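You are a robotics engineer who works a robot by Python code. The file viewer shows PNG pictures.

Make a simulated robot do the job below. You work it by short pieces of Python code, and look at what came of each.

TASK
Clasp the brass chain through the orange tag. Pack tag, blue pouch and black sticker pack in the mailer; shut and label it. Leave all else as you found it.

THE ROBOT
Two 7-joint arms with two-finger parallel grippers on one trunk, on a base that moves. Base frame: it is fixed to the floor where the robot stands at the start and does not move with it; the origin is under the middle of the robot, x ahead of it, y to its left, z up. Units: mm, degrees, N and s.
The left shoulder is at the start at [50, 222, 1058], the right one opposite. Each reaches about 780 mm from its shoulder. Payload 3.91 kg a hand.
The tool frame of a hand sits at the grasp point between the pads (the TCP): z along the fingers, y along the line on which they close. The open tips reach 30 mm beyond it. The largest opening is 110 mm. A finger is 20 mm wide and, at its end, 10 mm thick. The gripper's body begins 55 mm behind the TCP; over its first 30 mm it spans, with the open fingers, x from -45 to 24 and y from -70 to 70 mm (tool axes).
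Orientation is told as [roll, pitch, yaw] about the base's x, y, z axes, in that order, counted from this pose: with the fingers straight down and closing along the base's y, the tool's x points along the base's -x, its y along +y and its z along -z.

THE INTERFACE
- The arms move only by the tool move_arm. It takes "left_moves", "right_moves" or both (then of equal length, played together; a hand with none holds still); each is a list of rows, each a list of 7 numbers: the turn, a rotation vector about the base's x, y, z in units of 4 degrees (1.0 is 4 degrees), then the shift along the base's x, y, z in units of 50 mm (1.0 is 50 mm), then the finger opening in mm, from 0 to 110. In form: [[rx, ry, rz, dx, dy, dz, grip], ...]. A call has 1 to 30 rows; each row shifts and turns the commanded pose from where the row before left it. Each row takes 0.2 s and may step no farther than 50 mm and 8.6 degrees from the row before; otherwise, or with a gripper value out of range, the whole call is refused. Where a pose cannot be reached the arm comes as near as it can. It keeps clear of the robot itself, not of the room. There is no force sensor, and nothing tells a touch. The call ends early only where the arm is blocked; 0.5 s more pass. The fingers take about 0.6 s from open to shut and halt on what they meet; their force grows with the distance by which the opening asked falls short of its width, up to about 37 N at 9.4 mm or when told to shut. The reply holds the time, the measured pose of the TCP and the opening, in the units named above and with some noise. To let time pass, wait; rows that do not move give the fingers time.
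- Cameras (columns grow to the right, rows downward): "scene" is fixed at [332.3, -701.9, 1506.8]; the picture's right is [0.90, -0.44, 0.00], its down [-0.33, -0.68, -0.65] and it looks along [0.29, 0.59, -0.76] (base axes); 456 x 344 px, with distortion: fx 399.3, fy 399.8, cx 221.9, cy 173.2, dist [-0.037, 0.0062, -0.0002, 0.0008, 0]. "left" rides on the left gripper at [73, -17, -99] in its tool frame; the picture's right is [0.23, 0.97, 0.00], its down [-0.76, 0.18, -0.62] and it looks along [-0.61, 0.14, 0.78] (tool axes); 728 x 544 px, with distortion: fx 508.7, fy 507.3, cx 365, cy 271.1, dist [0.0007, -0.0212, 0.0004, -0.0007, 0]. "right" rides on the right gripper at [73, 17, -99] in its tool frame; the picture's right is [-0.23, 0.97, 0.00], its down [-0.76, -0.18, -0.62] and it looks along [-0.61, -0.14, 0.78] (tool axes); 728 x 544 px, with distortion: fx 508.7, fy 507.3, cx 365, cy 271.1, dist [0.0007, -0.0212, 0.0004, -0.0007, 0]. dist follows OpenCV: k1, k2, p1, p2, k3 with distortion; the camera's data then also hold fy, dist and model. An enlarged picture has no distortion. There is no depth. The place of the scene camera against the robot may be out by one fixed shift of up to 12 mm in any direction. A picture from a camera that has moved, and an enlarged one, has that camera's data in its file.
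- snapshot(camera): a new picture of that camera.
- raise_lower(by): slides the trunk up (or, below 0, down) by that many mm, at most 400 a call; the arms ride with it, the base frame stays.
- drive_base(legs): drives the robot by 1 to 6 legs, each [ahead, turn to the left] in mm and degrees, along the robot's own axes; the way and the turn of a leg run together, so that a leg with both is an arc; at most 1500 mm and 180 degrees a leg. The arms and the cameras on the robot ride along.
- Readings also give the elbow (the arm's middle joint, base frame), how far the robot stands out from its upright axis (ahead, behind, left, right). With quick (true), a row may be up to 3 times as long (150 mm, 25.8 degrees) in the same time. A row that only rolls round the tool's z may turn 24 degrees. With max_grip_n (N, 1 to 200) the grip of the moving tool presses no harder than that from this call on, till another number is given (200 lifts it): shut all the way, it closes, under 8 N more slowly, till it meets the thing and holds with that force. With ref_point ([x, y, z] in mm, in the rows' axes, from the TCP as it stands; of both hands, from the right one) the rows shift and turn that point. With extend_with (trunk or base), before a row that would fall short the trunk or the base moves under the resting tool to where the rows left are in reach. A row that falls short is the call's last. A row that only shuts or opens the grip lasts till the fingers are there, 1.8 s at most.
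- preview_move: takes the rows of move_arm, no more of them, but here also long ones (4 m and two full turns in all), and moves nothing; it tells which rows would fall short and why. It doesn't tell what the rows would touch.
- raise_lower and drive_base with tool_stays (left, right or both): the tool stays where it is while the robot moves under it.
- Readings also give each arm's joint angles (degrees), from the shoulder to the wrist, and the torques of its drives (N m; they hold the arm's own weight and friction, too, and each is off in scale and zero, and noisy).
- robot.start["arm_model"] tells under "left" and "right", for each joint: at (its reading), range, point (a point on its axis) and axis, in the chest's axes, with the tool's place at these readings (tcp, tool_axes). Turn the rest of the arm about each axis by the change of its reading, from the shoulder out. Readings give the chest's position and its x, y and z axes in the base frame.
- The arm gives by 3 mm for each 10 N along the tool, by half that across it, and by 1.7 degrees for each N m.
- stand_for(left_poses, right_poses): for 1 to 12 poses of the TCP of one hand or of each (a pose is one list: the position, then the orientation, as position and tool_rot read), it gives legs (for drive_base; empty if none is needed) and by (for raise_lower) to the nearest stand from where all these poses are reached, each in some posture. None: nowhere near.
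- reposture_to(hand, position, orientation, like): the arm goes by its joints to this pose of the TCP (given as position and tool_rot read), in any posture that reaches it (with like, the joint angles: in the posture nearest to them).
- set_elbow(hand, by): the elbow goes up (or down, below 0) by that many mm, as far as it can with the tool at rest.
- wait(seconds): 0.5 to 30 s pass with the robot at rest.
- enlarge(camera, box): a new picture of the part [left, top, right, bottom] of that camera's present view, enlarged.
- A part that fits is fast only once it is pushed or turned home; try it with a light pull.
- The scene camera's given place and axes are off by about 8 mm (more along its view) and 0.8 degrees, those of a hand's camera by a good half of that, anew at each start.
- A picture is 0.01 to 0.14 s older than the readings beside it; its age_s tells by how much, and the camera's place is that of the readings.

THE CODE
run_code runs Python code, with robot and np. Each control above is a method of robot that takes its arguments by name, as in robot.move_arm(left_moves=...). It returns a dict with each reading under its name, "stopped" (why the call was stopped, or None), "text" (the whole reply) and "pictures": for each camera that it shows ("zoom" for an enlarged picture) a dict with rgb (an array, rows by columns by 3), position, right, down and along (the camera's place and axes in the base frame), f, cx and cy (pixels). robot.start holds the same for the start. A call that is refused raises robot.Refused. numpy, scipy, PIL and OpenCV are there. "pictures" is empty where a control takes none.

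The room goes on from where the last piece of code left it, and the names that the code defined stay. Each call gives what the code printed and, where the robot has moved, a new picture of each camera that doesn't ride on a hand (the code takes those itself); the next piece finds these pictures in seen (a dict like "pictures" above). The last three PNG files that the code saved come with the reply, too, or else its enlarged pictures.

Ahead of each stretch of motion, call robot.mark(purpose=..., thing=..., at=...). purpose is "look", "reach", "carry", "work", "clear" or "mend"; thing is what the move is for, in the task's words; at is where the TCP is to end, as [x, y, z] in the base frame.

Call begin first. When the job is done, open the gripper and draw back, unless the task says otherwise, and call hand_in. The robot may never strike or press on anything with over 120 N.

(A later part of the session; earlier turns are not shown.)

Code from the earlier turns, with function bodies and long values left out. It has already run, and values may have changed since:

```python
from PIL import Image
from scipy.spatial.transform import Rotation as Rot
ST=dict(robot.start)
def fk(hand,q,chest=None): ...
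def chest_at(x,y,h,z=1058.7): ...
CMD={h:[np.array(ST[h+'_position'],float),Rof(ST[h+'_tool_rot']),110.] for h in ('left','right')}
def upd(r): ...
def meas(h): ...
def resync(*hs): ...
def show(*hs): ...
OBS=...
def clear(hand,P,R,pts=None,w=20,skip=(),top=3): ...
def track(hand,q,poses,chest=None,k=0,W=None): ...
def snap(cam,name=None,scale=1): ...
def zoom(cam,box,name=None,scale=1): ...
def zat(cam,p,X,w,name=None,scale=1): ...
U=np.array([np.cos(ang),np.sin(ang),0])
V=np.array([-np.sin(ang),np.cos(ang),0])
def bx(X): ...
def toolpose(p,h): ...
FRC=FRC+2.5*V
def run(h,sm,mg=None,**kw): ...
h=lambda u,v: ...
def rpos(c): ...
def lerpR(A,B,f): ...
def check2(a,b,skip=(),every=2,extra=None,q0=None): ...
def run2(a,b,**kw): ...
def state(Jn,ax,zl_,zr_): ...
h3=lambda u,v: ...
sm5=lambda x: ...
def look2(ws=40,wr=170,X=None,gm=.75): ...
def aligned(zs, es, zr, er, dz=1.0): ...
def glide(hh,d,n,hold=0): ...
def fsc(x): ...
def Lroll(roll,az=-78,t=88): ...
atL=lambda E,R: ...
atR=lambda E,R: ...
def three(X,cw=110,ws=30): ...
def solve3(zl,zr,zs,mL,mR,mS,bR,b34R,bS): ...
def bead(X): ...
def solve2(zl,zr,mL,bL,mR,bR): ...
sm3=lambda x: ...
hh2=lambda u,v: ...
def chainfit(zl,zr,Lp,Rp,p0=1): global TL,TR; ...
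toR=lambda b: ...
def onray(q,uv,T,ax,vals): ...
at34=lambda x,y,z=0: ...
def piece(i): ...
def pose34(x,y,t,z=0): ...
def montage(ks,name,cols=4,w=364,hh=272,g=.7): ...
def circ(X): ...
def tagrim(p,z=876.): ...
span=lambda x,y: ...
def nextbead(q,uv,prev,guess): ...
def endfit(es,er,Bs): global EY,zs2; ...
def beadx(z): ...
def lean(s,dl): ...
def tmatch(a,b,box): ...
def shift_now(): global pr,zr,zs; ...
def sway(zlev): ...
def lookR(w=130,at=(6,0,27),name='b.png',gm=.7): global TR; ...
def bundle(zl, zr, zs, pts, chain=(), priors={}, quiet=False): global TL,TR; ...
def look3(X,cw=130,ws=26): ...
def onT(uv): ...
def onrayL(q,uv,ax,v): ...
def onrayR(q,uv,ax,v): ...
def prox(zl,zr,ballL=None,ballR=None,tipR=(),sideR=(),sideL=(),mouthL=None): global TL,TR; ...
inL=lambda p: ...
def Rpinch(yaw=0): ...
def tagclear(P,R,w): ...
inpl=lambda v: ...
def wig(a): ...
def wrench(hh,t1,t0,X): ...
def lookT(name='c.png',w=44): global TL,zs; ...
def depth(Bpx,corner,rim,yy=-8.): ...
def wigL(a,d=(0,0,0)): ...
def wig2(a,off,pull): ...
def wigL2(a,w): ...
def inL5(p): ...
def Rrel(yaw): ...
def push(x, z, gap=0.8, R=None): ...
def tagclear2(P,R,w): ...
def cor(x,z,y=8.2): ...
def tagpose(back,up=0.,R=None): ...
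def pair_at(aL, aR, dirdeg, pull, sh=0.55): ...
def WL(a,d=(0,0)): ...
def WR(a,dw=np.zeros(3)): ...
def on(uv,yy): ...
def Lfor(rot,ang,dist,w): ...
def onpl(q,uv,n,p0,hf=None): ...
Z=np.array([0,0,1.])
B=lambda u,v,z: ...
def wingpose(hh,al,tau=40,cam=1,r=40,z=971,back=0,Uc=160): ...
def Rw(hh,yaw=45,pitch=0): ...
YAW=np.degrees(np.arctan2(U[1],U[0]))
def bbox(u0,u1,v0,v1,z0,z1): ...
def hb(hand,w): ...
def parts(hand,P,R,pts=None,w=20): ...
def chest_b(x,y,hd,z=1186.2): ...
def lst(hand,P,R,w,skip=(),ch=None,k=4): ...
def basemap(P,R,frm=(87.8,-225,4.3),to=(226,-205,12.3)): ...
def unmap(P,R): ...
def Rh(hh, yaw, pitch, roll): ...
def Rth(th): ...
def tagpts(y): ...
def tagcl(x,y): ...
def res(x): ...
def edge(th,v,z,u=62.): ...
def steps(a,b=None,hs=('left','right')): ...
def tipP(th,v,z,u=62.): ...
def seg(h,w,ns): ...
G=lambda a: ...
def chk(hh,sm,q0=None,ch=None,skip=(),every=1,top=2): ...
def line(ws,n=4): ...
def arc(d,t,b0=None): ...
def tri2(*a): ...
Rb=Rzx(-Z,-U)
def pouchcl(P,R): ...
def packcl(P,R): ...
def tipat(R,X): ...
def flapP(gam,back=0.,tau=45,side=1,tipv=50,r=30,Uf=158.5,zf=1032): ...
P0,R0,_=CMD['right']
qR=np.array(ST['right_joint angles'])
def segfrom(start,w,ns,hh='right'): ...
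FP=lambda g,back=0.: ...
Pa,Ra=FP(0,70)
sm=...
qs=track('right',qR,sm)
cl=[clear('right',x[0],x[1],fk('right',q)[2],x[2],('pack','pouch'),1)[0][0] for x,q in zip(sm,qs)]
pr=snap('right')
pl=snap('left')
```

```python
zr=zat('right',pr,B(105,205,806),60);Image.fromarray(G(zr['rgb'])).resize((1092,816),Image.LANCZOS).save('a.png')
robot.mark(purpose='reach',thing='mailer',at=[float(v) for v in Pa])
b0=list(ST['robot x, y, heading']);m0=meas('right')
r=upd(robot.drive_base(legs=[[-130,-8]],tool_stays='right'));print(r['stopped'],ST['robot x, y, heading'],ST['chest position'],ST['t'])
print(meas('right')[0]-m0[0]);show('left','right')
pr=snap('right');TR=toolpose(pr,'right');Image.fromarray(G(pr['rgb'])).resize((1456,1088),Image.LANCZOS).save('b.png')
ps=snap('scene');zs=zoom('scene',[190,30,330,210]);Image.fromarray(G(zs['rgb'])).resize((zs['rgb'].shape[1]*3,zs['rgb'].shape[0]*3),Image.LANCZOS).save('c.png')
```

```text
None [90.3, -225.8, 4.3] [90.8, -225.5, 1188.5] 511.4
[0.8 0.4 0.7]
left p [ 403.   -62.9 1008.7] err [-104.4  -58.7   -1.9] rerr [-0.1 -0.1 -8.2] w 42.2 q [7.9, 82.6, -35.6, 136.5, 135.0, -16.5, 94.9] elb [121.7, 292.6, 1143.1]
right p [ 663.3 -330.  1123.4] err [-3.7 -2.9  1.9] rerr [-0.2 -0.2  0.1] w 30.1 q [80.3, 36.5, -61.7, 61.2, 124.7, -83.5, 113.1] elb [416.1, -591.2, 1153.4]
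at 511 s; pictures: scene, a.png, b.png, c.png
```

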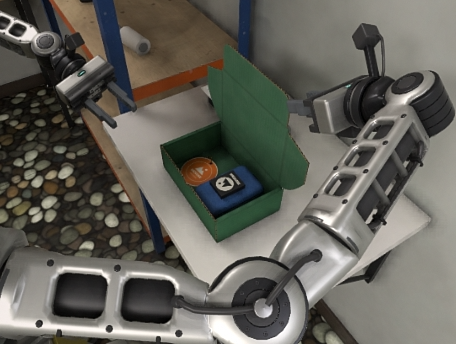

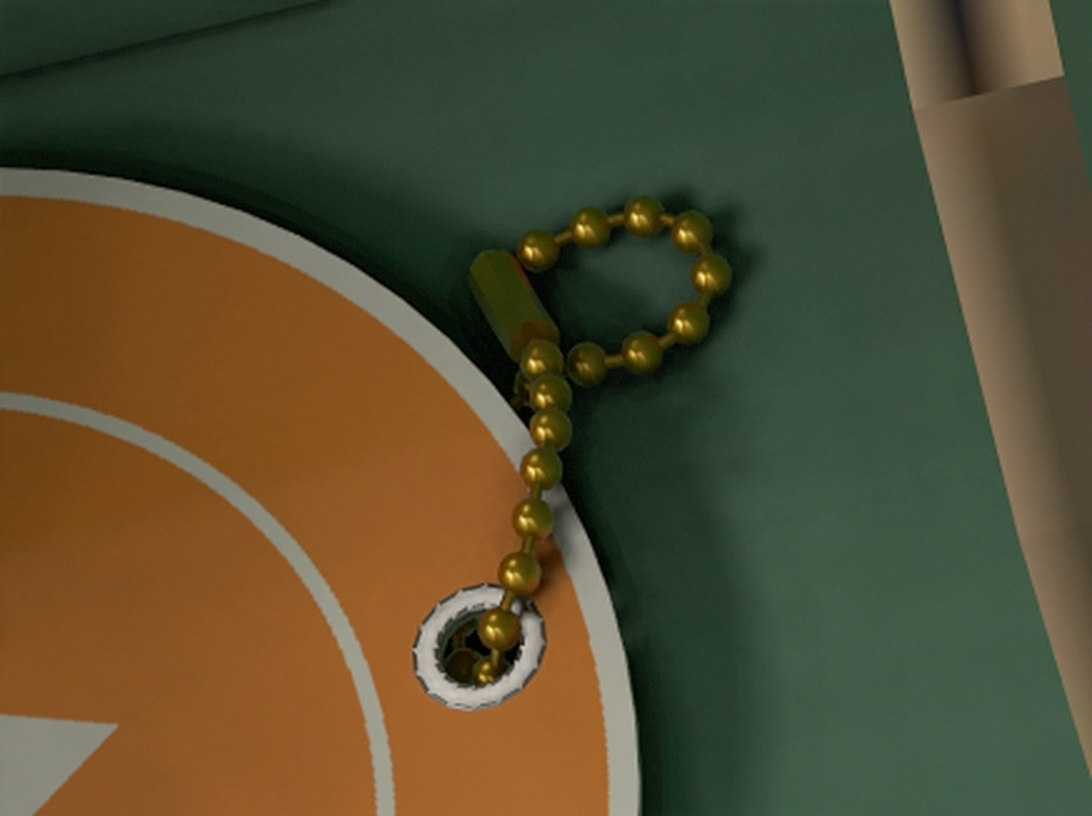

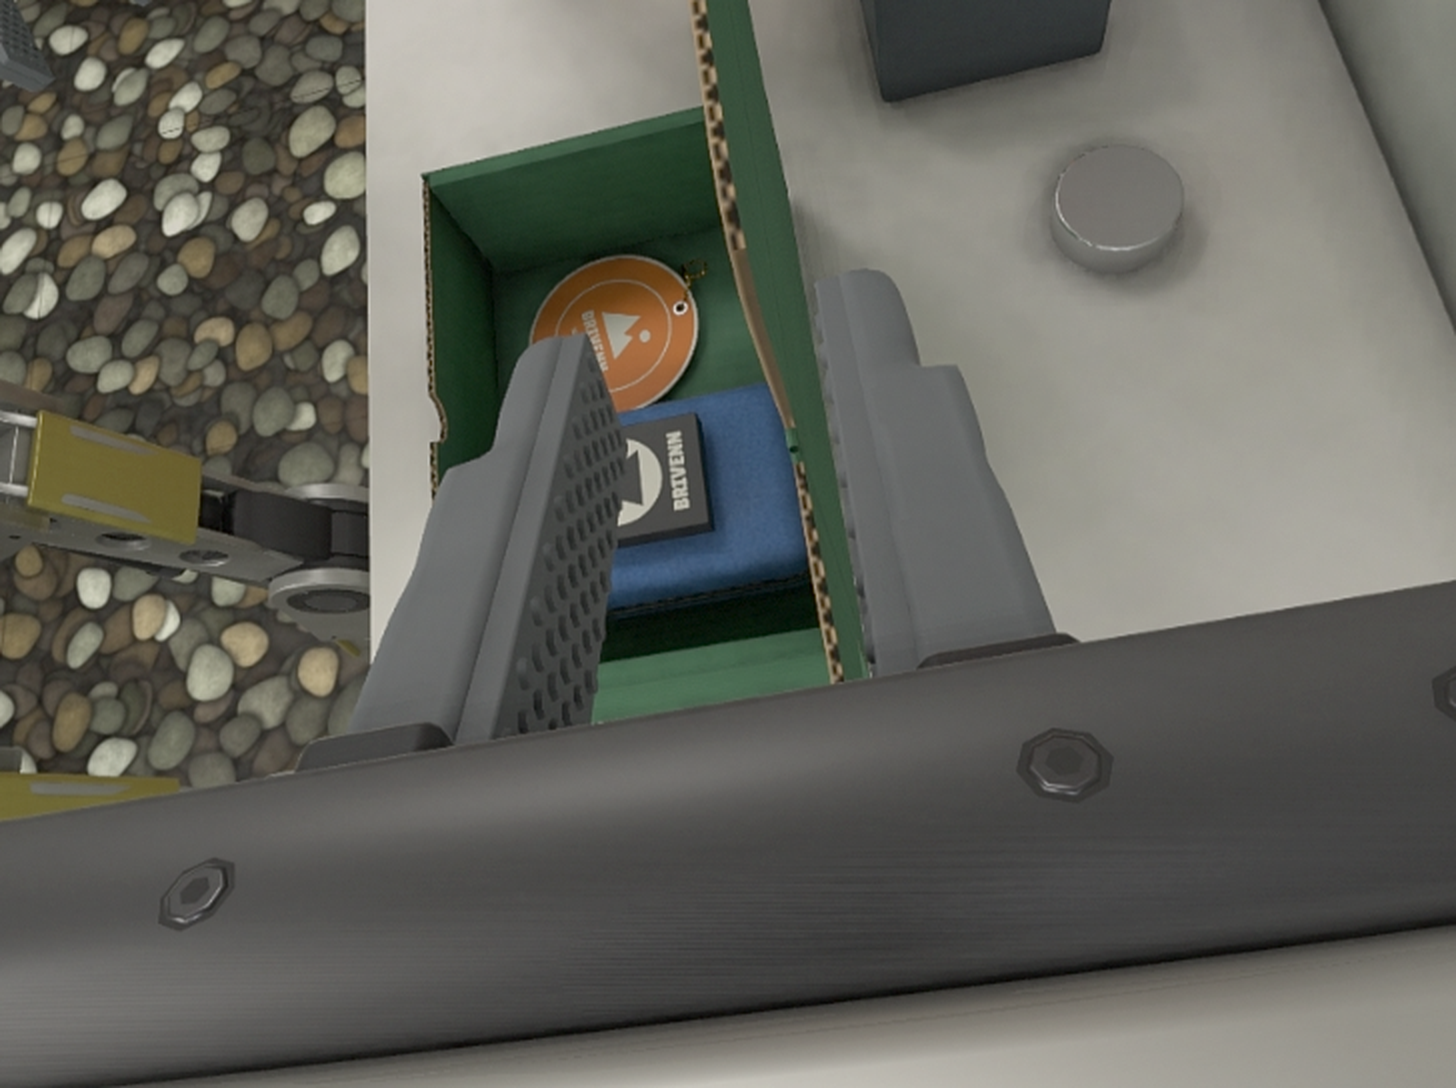

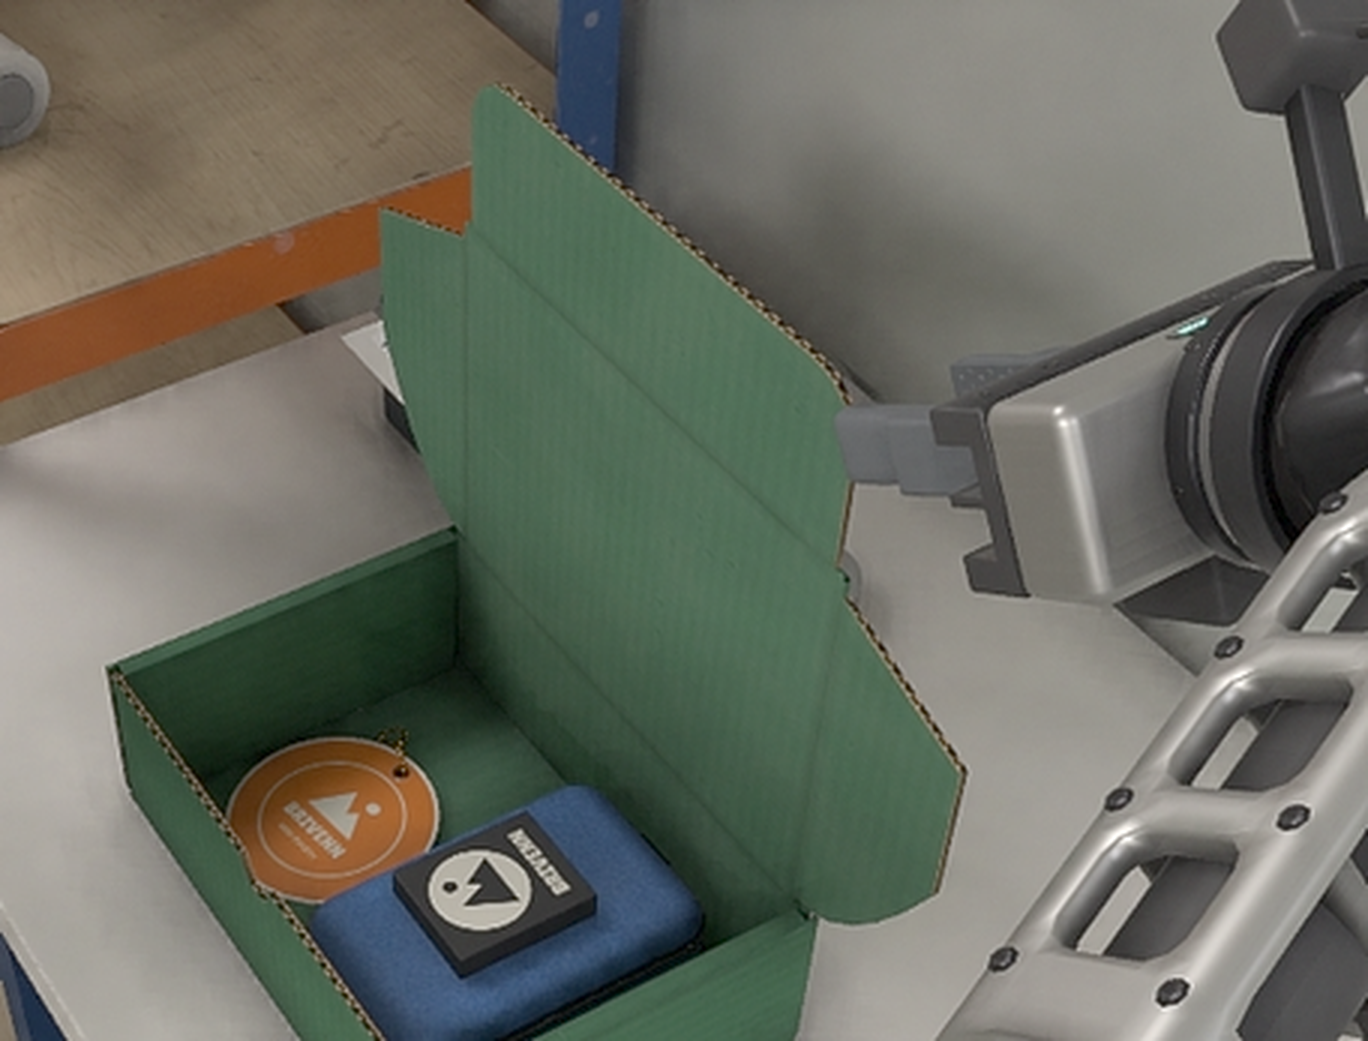

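```python
for nm,u,v in [('fold corner',(793,432),(841,570)),('wing start',(800,463),(848,598)),('top corner start',(738,246),(829,366))]:
    X,e=tri2((pr,h(*u)),(zs,h3(*v)));print(nm,bx(X).round(1),e)
for u in [(698,0),(720,140),(738,246)]: print(bx(onpl(pr,u,Z,np.array([0,0,1096.]),h)).round(1))
for u in [(470,235),(650,405),(838,575)]: print('fold',bx(onpl(zs,u,U,B(157,0,0))).round(1))
for u in [(466,300),(466,500),(833,640),(812,850)]: print('crease',bx(onpl(zs,u,U,B(157,0,0))).round(1))
print('tool',bx(TR[0]),bx(meas('right')[0]),bx(Pa))
print('box FL',bx(onpl(pr,(422,176),Z,FRC,h)))
```

```text
fold corner [ 159.2   14.9 1029.9] [0.6, 0.6]
wing start [ 159.2   10.2 1022.1] [0.3, 0.3]
top corner start [ 158.2   26.7 1094.7] [6.4, 6.4]
[ 159.7   70.  1096. ]
[ 159.8   39.3 1096. ]
[ 160.1   18.2 1096. ]
fold [ 157.   231.1 1027.5]
fold [ 157.   116.2 1027.3]
fold [ 157.    14.2 1029.9]
crease [157.  233.8 997.4]
crease [157.  233.8 900.1]
crease [ 157.    11.7 1004.1]
crease [157.    4.9 908.9]
tool [ 155.5  -33.6 1123.3] [ 154.5  -34.4 1123.4] [ 158.5  -31.9 1121.5]
box FL [ -0.3 246.6 875. ]
at 511 s; pictures: none, as the robot has not moved
```

```python
resync('left');CMD['left'][0]=CMD['left'][0]-np.array([-.5,2.7,-1.8])*0
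CMD['right'][0]=(TR[0]+meas('right')[0])/2;CMD['right'][1]=meas('right')[1]
FP=lambda g,back=0.:flapP(g,back,57,1,52,36,159.3,1029)
s1=seg('right',[(*FP(0,35),24.),(*FP(0,0),14.)],[2,2])+[(*FP(0,0),0.)]
gs=np.r_[0,np.cumsum([3,6]+[7.7]*12+[5,2.6])][1:];print(gs[-1])
s2=[(*FP(g_),0.) for g_ in gs]
qe=chk('right',s1+s2,skip=('flap',),every=3,top=1);steps(s1+s2,None,('right',))
robot.mark(purpose='reach',thing='mailer',at=[float(v) for v in s1[-1][0]])
run('right',s1,mg=15);print(ST['right_width'])
pr=snap('right');TR=toolpose(pr,'right');Image.fromarray(G(pr['rgb'])).resize((1456,1088),Image.LANCZOS).save('b.png');print(bx(TR[0]),bx(s1[-1][0]))
```

```text
109.00000000000001
0 [ 157.  -22. 1115.] [ 80.  36. -62.  61. 124. -82. 113.] [ 420. -581. 1152.] [(61, 'tipA', 'lid')] 
3 [ 159.   27. 1081.] [ 76.  31. -64.  63. 122. -75. 114.] [ 427. -561. 1135.] [(27, 'tipA', 'lid')] 
6 [ 151.   27. 1081.] [ 74.  36. -63.  72. 119. -68. 111.] [ 415. -582. 1127.] [(26, 'tipA', 'lid')] 
9 [ 131.   27. 1073.] [ 66.  44. -60.  91. 111. -50. 101.] [ 382. -622. 1106.] [(25, 'tipA', 'lid')] 
12 [ 116.   27. 1059.] [ 55.  50. -57. 102. 104. -33.  84.] [ 350. -644. 1080.] [(24, 'tipA', 'lid')] 
15 [ 108.   27. 1040.] [ 39.  48. -48. 105. 109. -22.  50.] [ 318. -641. 1032.] [(24, 'tipA', 'lid')] 
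18 [ 108.   27. 1019.] [ 21.  32. -27.  98. 120. -31.   3.] [ 278. -584.  955.] [(21, 'tipB', 'lid')] 
20 [ 110.   27. 1012.] [ 18.  26. -22.  94. 123. -37. -11.] [ 271. -559.  938.] [(19, 'back', 'wingR')] 
right 21 rows, max turn 7.7 max step 25.6
t 513.3
right p [ 662.  -267.1 1081.6] err [0.3 1.5 0.3] rerr [-0.   0.2  0.2] w 2.0 q [76.1, 30.7, -63.0, 63.0, 121.2, -75.7, 114.7] elb [429.8, -557.5, 1131.5]
2.0
[ 160.8   27.6 1081.4] [ 159.3   26.8 1081.3]
at 513 s; pictures: scene, b.png
```

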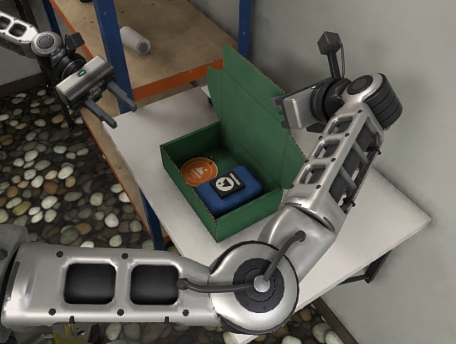

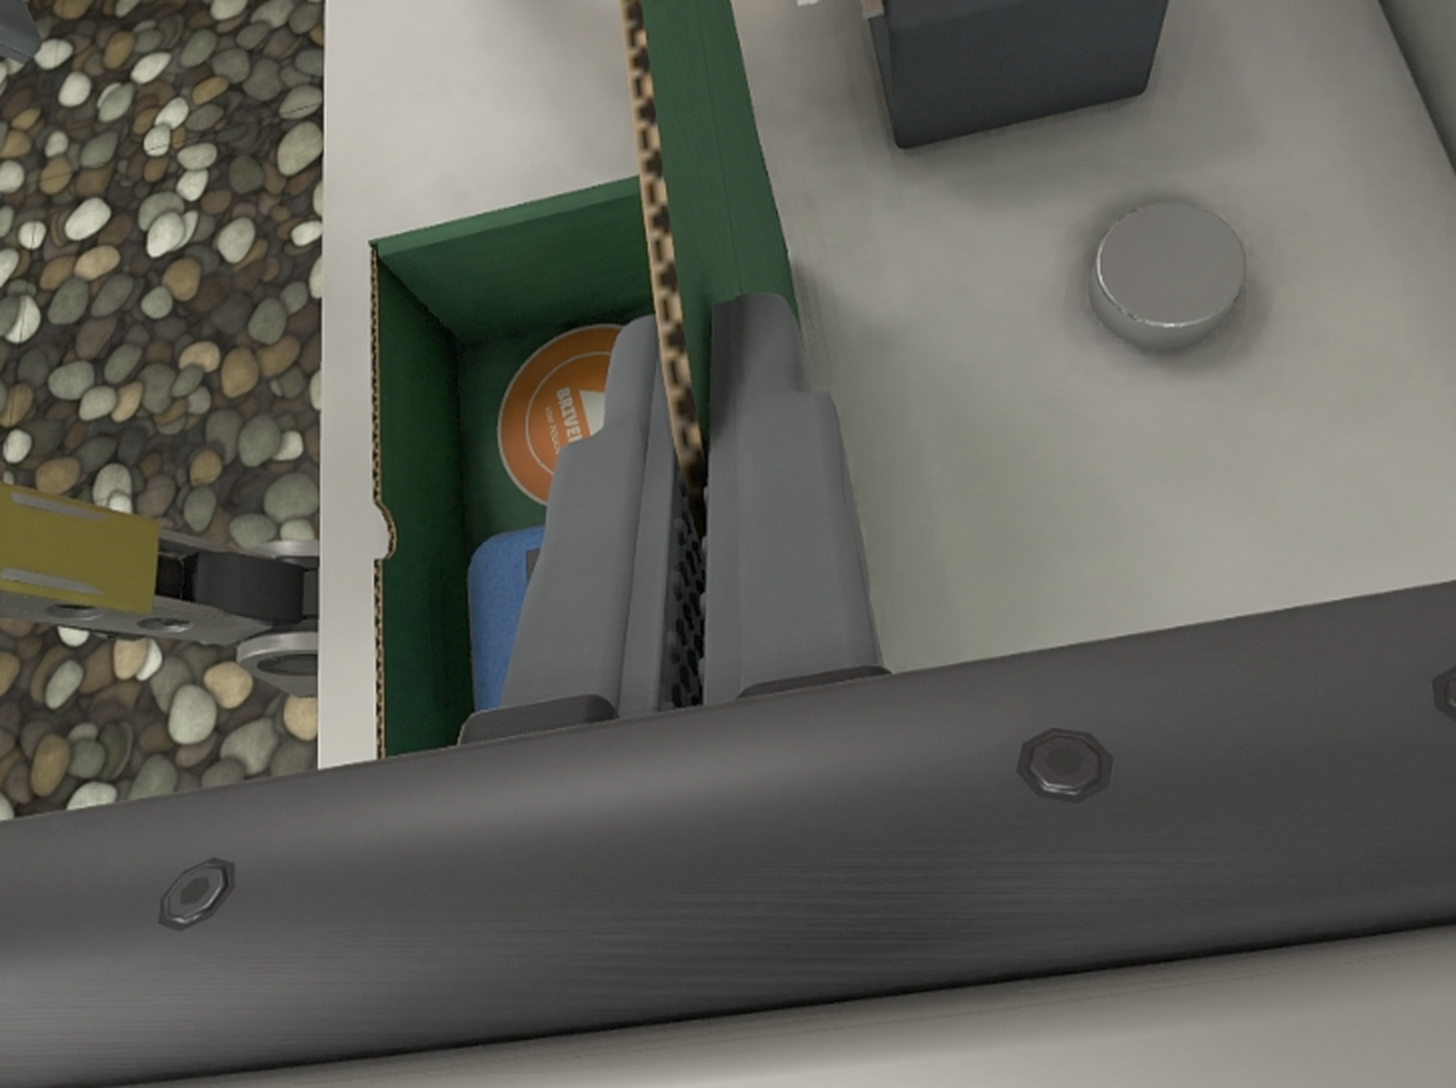

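```python
tq=np.array(ST['right_joint torques'])
robot.mark(purpose='work',thing='mailer',at=[float(v) for v in s2[-1][0]])
run('right',s2)
pr=snap('right');TR=toolpose(pr,'right');Image.fromarray(G(pr['rgb'])).resize((1456,1088),Image.LANCZOS).save('b.png');print(bx(TR[0]),bx(s2[-1][0]),ST['right_width'])
pl=snap('left');Image.fromarray(G(pl['rgb'])).resize((1456,1088),Image.LANCZOS).save('a.png')
def scn(name='c.png',box=(140,30,340,255)):
    z=zoom('scene',list(box));Image.fromarray(G(z['rgb'])).resize((z['rgb'].shape[1]*3,z['rgb'].shape[0]*3),Image.LANCZOS).save(name);return z
zs=scn()
```

```text
t 517.5
right p [ 612.9 -275.1 1010.3] err [ 0.4 -1.4 -1.7] rerr [ 0.   0.7 -0. ] w 2.6 q [18.3, 25.8, -21.3, 94.3, 121.4, -37.5, -8.8] elb [269.3, -557.2, 936.2]
[ 110.2   26.7 1009.3] [ 109.8   26.8 1012. ] 2.6
at 518 s; pictures: scene, b.png, a.png, c.png
```

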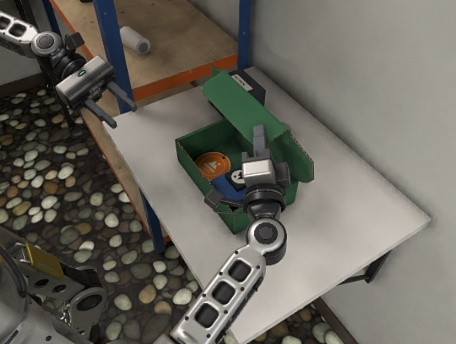

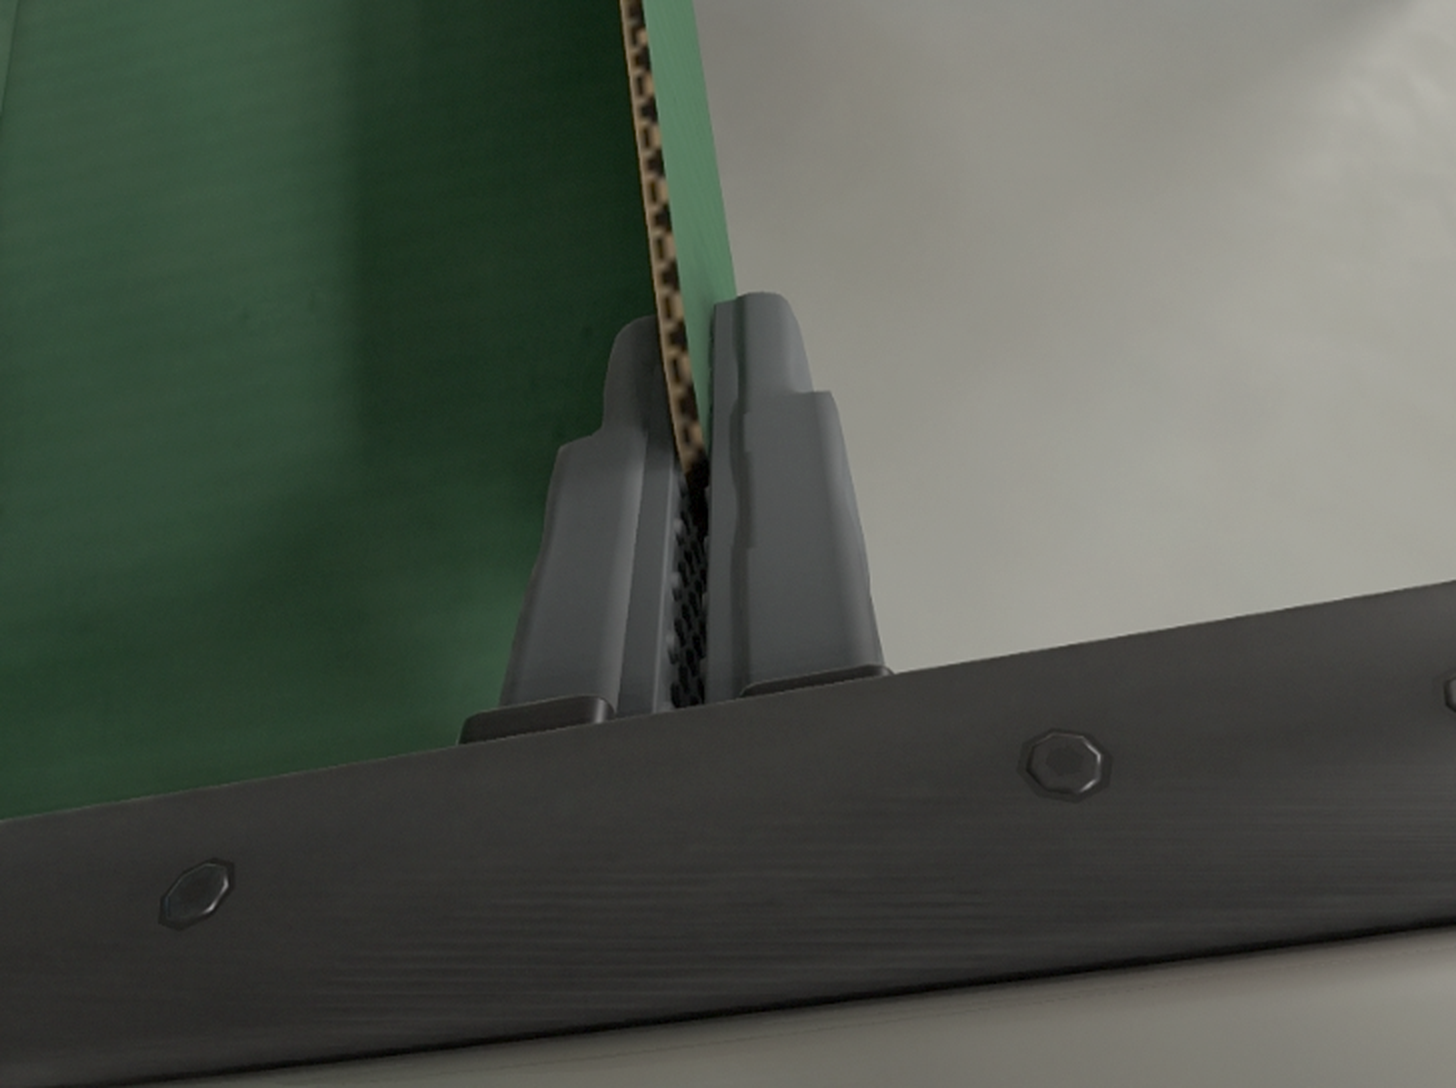

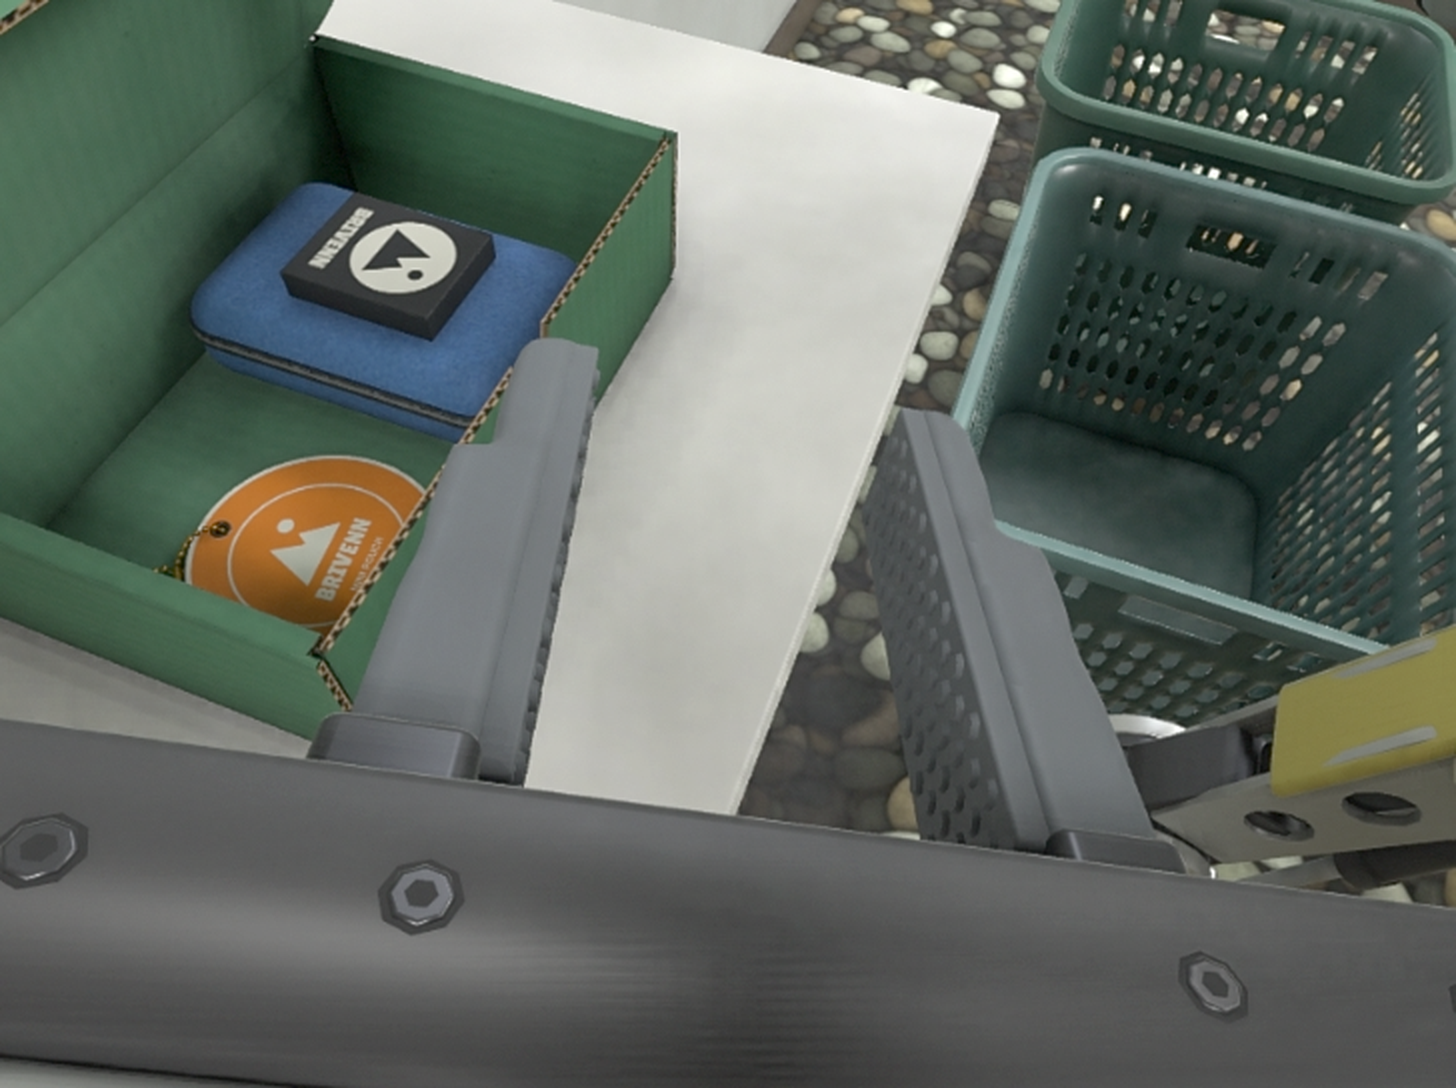

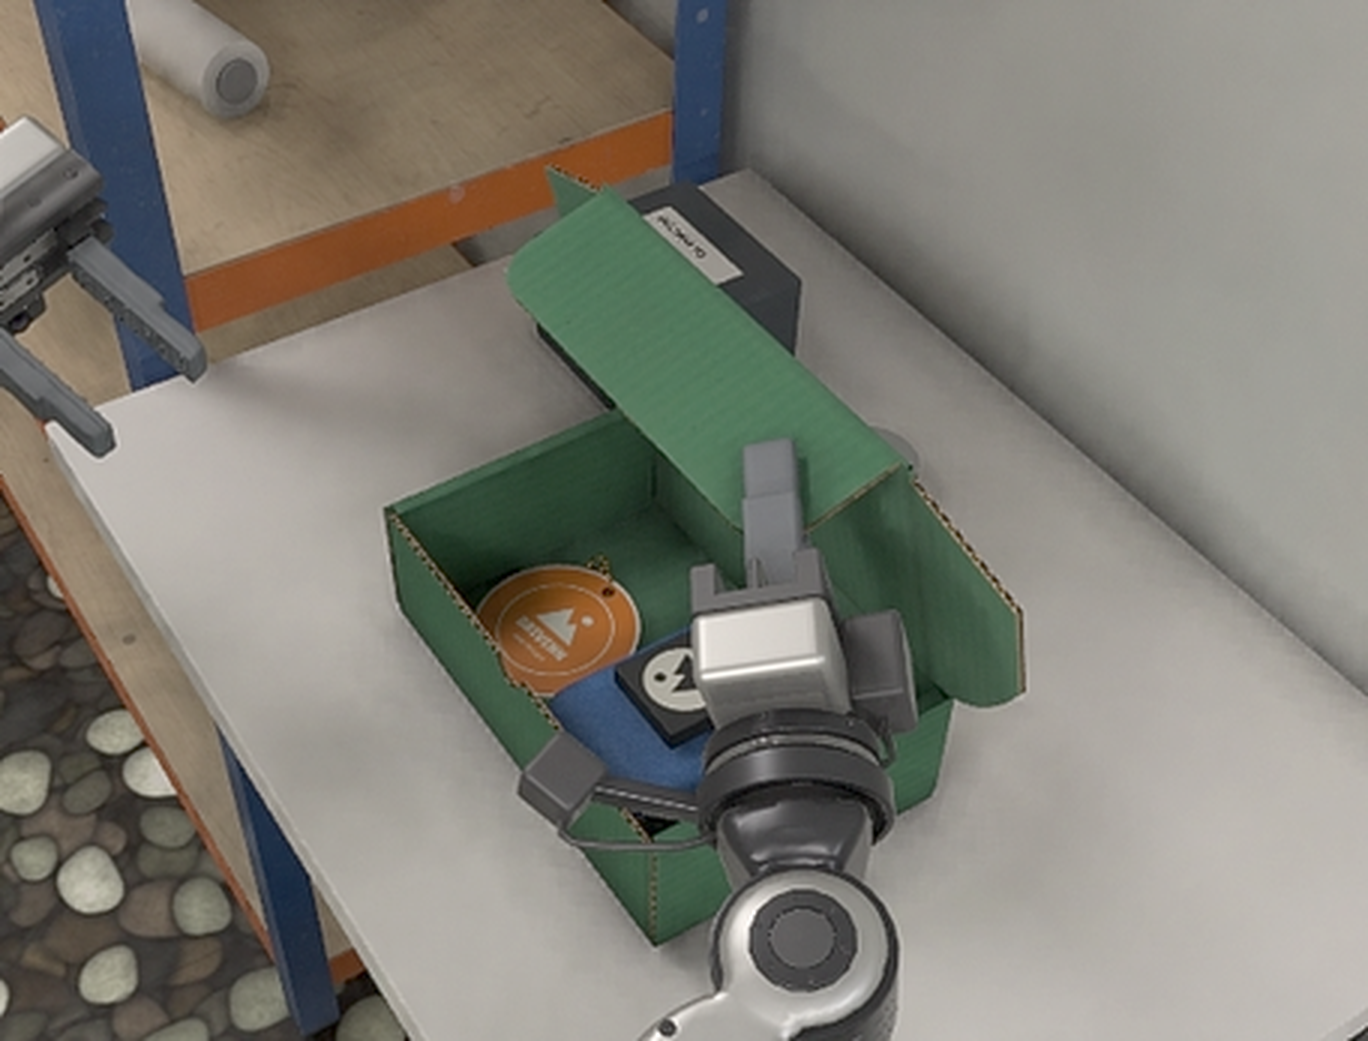

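```python
for nm,u,z in [('FL',(384,508),875),('FR',(654,843),875),('FRb',(656,946),800),('BR',(953,701),875),('BRb',(935,797),800),('FLb',(398,607),800)]: print(nm,bx(onpl(zs,u,Z,np.array([0,0,z]))).round(1))
for nm,u,z in [('FR',(678,132),875),('FRb',(673,278),800),('BR',(313,36),875),('FL',(313,655),875),('tableFR',(999,115),800)]: print('L',nm,bx(onpl(pl,u,Z,np.array([0,0,z]),h)).round(1))
for nm,u,v in [('foldR',(901,464),14.5),('foldL',(607,189),233),('wingR top',(1022,610),-51),('wingR low',(1026,690),-51),('wingL top',(547,166),299),('flapR',(810,527),14.5)]: print(nm,bx(onpl(zs,u,V,B(0,v,0))).round(1))
print(wrench('right',ST['right_joint torques'],tq,TR[0]))
```

```text
FL [ 36.7 246.  875. ]
FR [ 40.9   3.2 875. ]
FRb [ 41.1  -1.  800. ]
BR [198.9  -1.4 875. ]
BRb [202.1  -0.6 800. ]
FLb [ 38.5 247.9 800. ]
L FR [ 36.9  -2.9 875. ]
L FRb [ 39.3  -3.3 800. ]
L BR [199.2  -2.3 875. ]
L FL [ 39.5 242.7 875. ]
L tableFR [ -71.6 -188.1  800. ]
foldR [ 158.1   14.5 1027.1]
foldL [ 158.9  233.  1025.2]
wingR top [170.3 -51.  997. ]
wingR low [184.9 -51.  940.9]
wingL top [165.3 299.  997.8]
flapR [ 116.    14.5 1014.6]
(array([-22.5,  15.8,  -3.6]), array([-3. , -3.5, -1.4]))
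at 518 s; pictures: none, as the robot has not moved
```

```python
print(tq,ST['right_joint torques'])
s2=[(*FP(g_),0.) for g_ in(113,118,121,121)]
Pe,Re=FP(121)
s3=[(Pe,Re,8.),(Pe+Re[:,1]*2,Re,20.),(Pe+Re[:,1]*5-Re[:,2]*8,Re,34.),(Pe+Re[:,1]*10-Re[:,2]*25,Re,48.),(Pe+Re[:,1]*14-Re[:,2]*50,Re,48.),(Pe+Re[:,1]*16-Re[:,2]*65,Re,48.)]
def setbox(du,dv=0.,phi=0.,gam=0.,al=0.,ar=0.,yaw=0.):
    # mailer model: shift, lid tilt, flap and wing folds
    global BX
    Rz=Rot.from_euler('z',YAW+yaw,degrees=True).as_matrix();O=B(du,dv,0)
    W=lambda u,v,z:O+Rz@np.array([u,v,z],float)
    def bb(u0,u1,v0,v1,z0,z1): return (W((u0+u1)/2,(v0+v1)/2,(z0+z1)/2),Rz,np.array([(u1-u0)/2,(v1-v0)/2,(z1-z0)/2]))
    OBS.update(front=bb(0,3,0,247,800,875),back=bb(157,160,0,247,800,875),sideR=bb(0,160,0,9,800,875),sideL=bb(0,160,238,247,800,875),pouch=bb(15,153,40,131,803,847),pack=bb(50,112,60,112,846,857))
    Ry=lambda a:Rot.from_euler('y',-a,degrees=True).as_matrix();H=W(159,123.5,875);RL_=Rz@Ry(phi)
    OBS['lid']=(H+RL_@[0,0,77],RL_,np.array([1.5,112,77]));F=H+RL_@[0,0,154];RF=RL_@Ry(gam);OBS['flap']=(F+RF@[0,0,32.5],RF,np.array([1.5,109,32.5]))
    for nm,s,a_ in(('L',1,al),('R',-1,ar)):
        RW=RL_@Rot.from_euler('z',s*a_,degrees=True).as_matrix();C=H+RL_@[0,s*112,0]
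        OBS['wing'+nm]=(C+RW@[0,s*32,90],RW,np.array([1.5,32,38]));OBS['wing'+nm+'2']=(C+RW@[0,s*17,78],RW,np.array([1.5,17,64]))
    BX=dict(W=W,Rz=Rz,H=H,RL=RL_,F=F,RF=RF)
setbox(39,-1,14.7,106)
qe=chk('right',s2+s3,skip=('flap',),top=2)
```

```text
[14.5  1.4  5.3  1.8  0.8  0.3  0.1] [9.82, 2.38, 3.57, 4.6, 0.42, 0.25, -0.06]
0 [ 111.   27. 1009.] [ 17.  23. -19.  92. 123. -41. -16.] [ 269. -545.  929.] [(22, 'tipB', 'lid'), (24, 'tipA', 'lid')] 
1 [ 113.   27. 1004.] [ 17.  20. -16.  89. 124. -45. -25.] [ 268. -531.  924.] [(21, 'tipB', 'lid'), (23, 'back', 'wingR')] 
2 [ 114.   27. 1002.] [ 17.  18. -15.  86. 125. -48. -29.] [ 270. -522.  922.] [(20, 'tipB', 'lid'), (21, 'back', 'wingR')] 
3 [ 114.   27. 1002.] [ 17.  18. -15.  86. 125. -48. -29.] [ 270. -522.  922.] [(20, 'tipB', 'lid'), (21, 'back', 'wingR')] 
4 [ 114.   27. 1002.] [ 17.  18. -15.  86. 125. -48. -29.] [ 270. -522.  922.] [(19, 'tipB', 'lid'), (21, 'back', 'wingR')] 
5 [ 113.   27. 1004.] [ 17.  18. -15.  87. 125. -48. -29.] [ 269. -523.  922.] [(18, 'tipB', 'lid'), (22, 'back', 'wingR')] 
6 [ 108.   20. 1004.] [ 16.  19. -15.  88. 126. -48. -29.] [ 264. -529.  922.] [(21, 'tipB', 'lid'), (27, 'back', 'wingR')] 
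7 [  98.    6. 1004.] [ 14.  21. -13.  90. 127. -49. -28.] [ 254. -539.  921.] [(29, 'tipB', 'lid'), (33, 'tipB', 'wingR')] 
8 [  84.  -15. 1000.] [ 11.  23. -10.  92. 129. -51. -29.] [ 239. -552.  921.] [(43, 'tipB', 'wingR'), (43, 'tipB', 'wingR2')] 
9 [ 76. -28. 998.] [  9.  24.  -9.  93. 130. -52. -29.] [ 231. -559.  922.] [(52, 'tipB', 'wingR'), (52, 'tipB', 'wingR2')]
at 518 s; pictures: none, as the robot has not moved
```

```python
robot.mark(purpose='work',thing='mailer',at=[float(v) for v in s2[-1][0]])
run('right',s2[:3])
zs=scn('a.png')
for nm,u,z in [('FL',(384,508),875)]: pass
robot.mark(purpose='clear',thing='mailer',at=[float(v) for v in s3[-1][0]])
zs0=zs
run('right',s3)
pr=snap('right');TR=toolpose(pr,'right');Image.fromarray(G(pr['rgb'])).resize((1456,1088),Image.LANCZOS).save('b.png')
zs=scn()
```

```text
t 518.7
right p [ 618.3 -273.4 1000.1] err [ 1.2 -0.1 -1.9] rerr [-0.   0.1 -0.1] w 2.6 q [17.5, 17.8, -14.9, 86.3, 125.0, -48.2, -29.1] elb [269.7, -519.7, 919.4]
t 520.5
right p [ 585.1 -329.9  998.6] err [0.8 1.5 1.1] rerr [ 0.   0.1 -0.1] w 47.8 q [9.2, 24.5, -9.1, 92.7, 130.2, -52.1, -29.4] elb [230.5, -557.9, 922.0]
at 521 s; pictures: scene, a.png, b.png, c.png
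```

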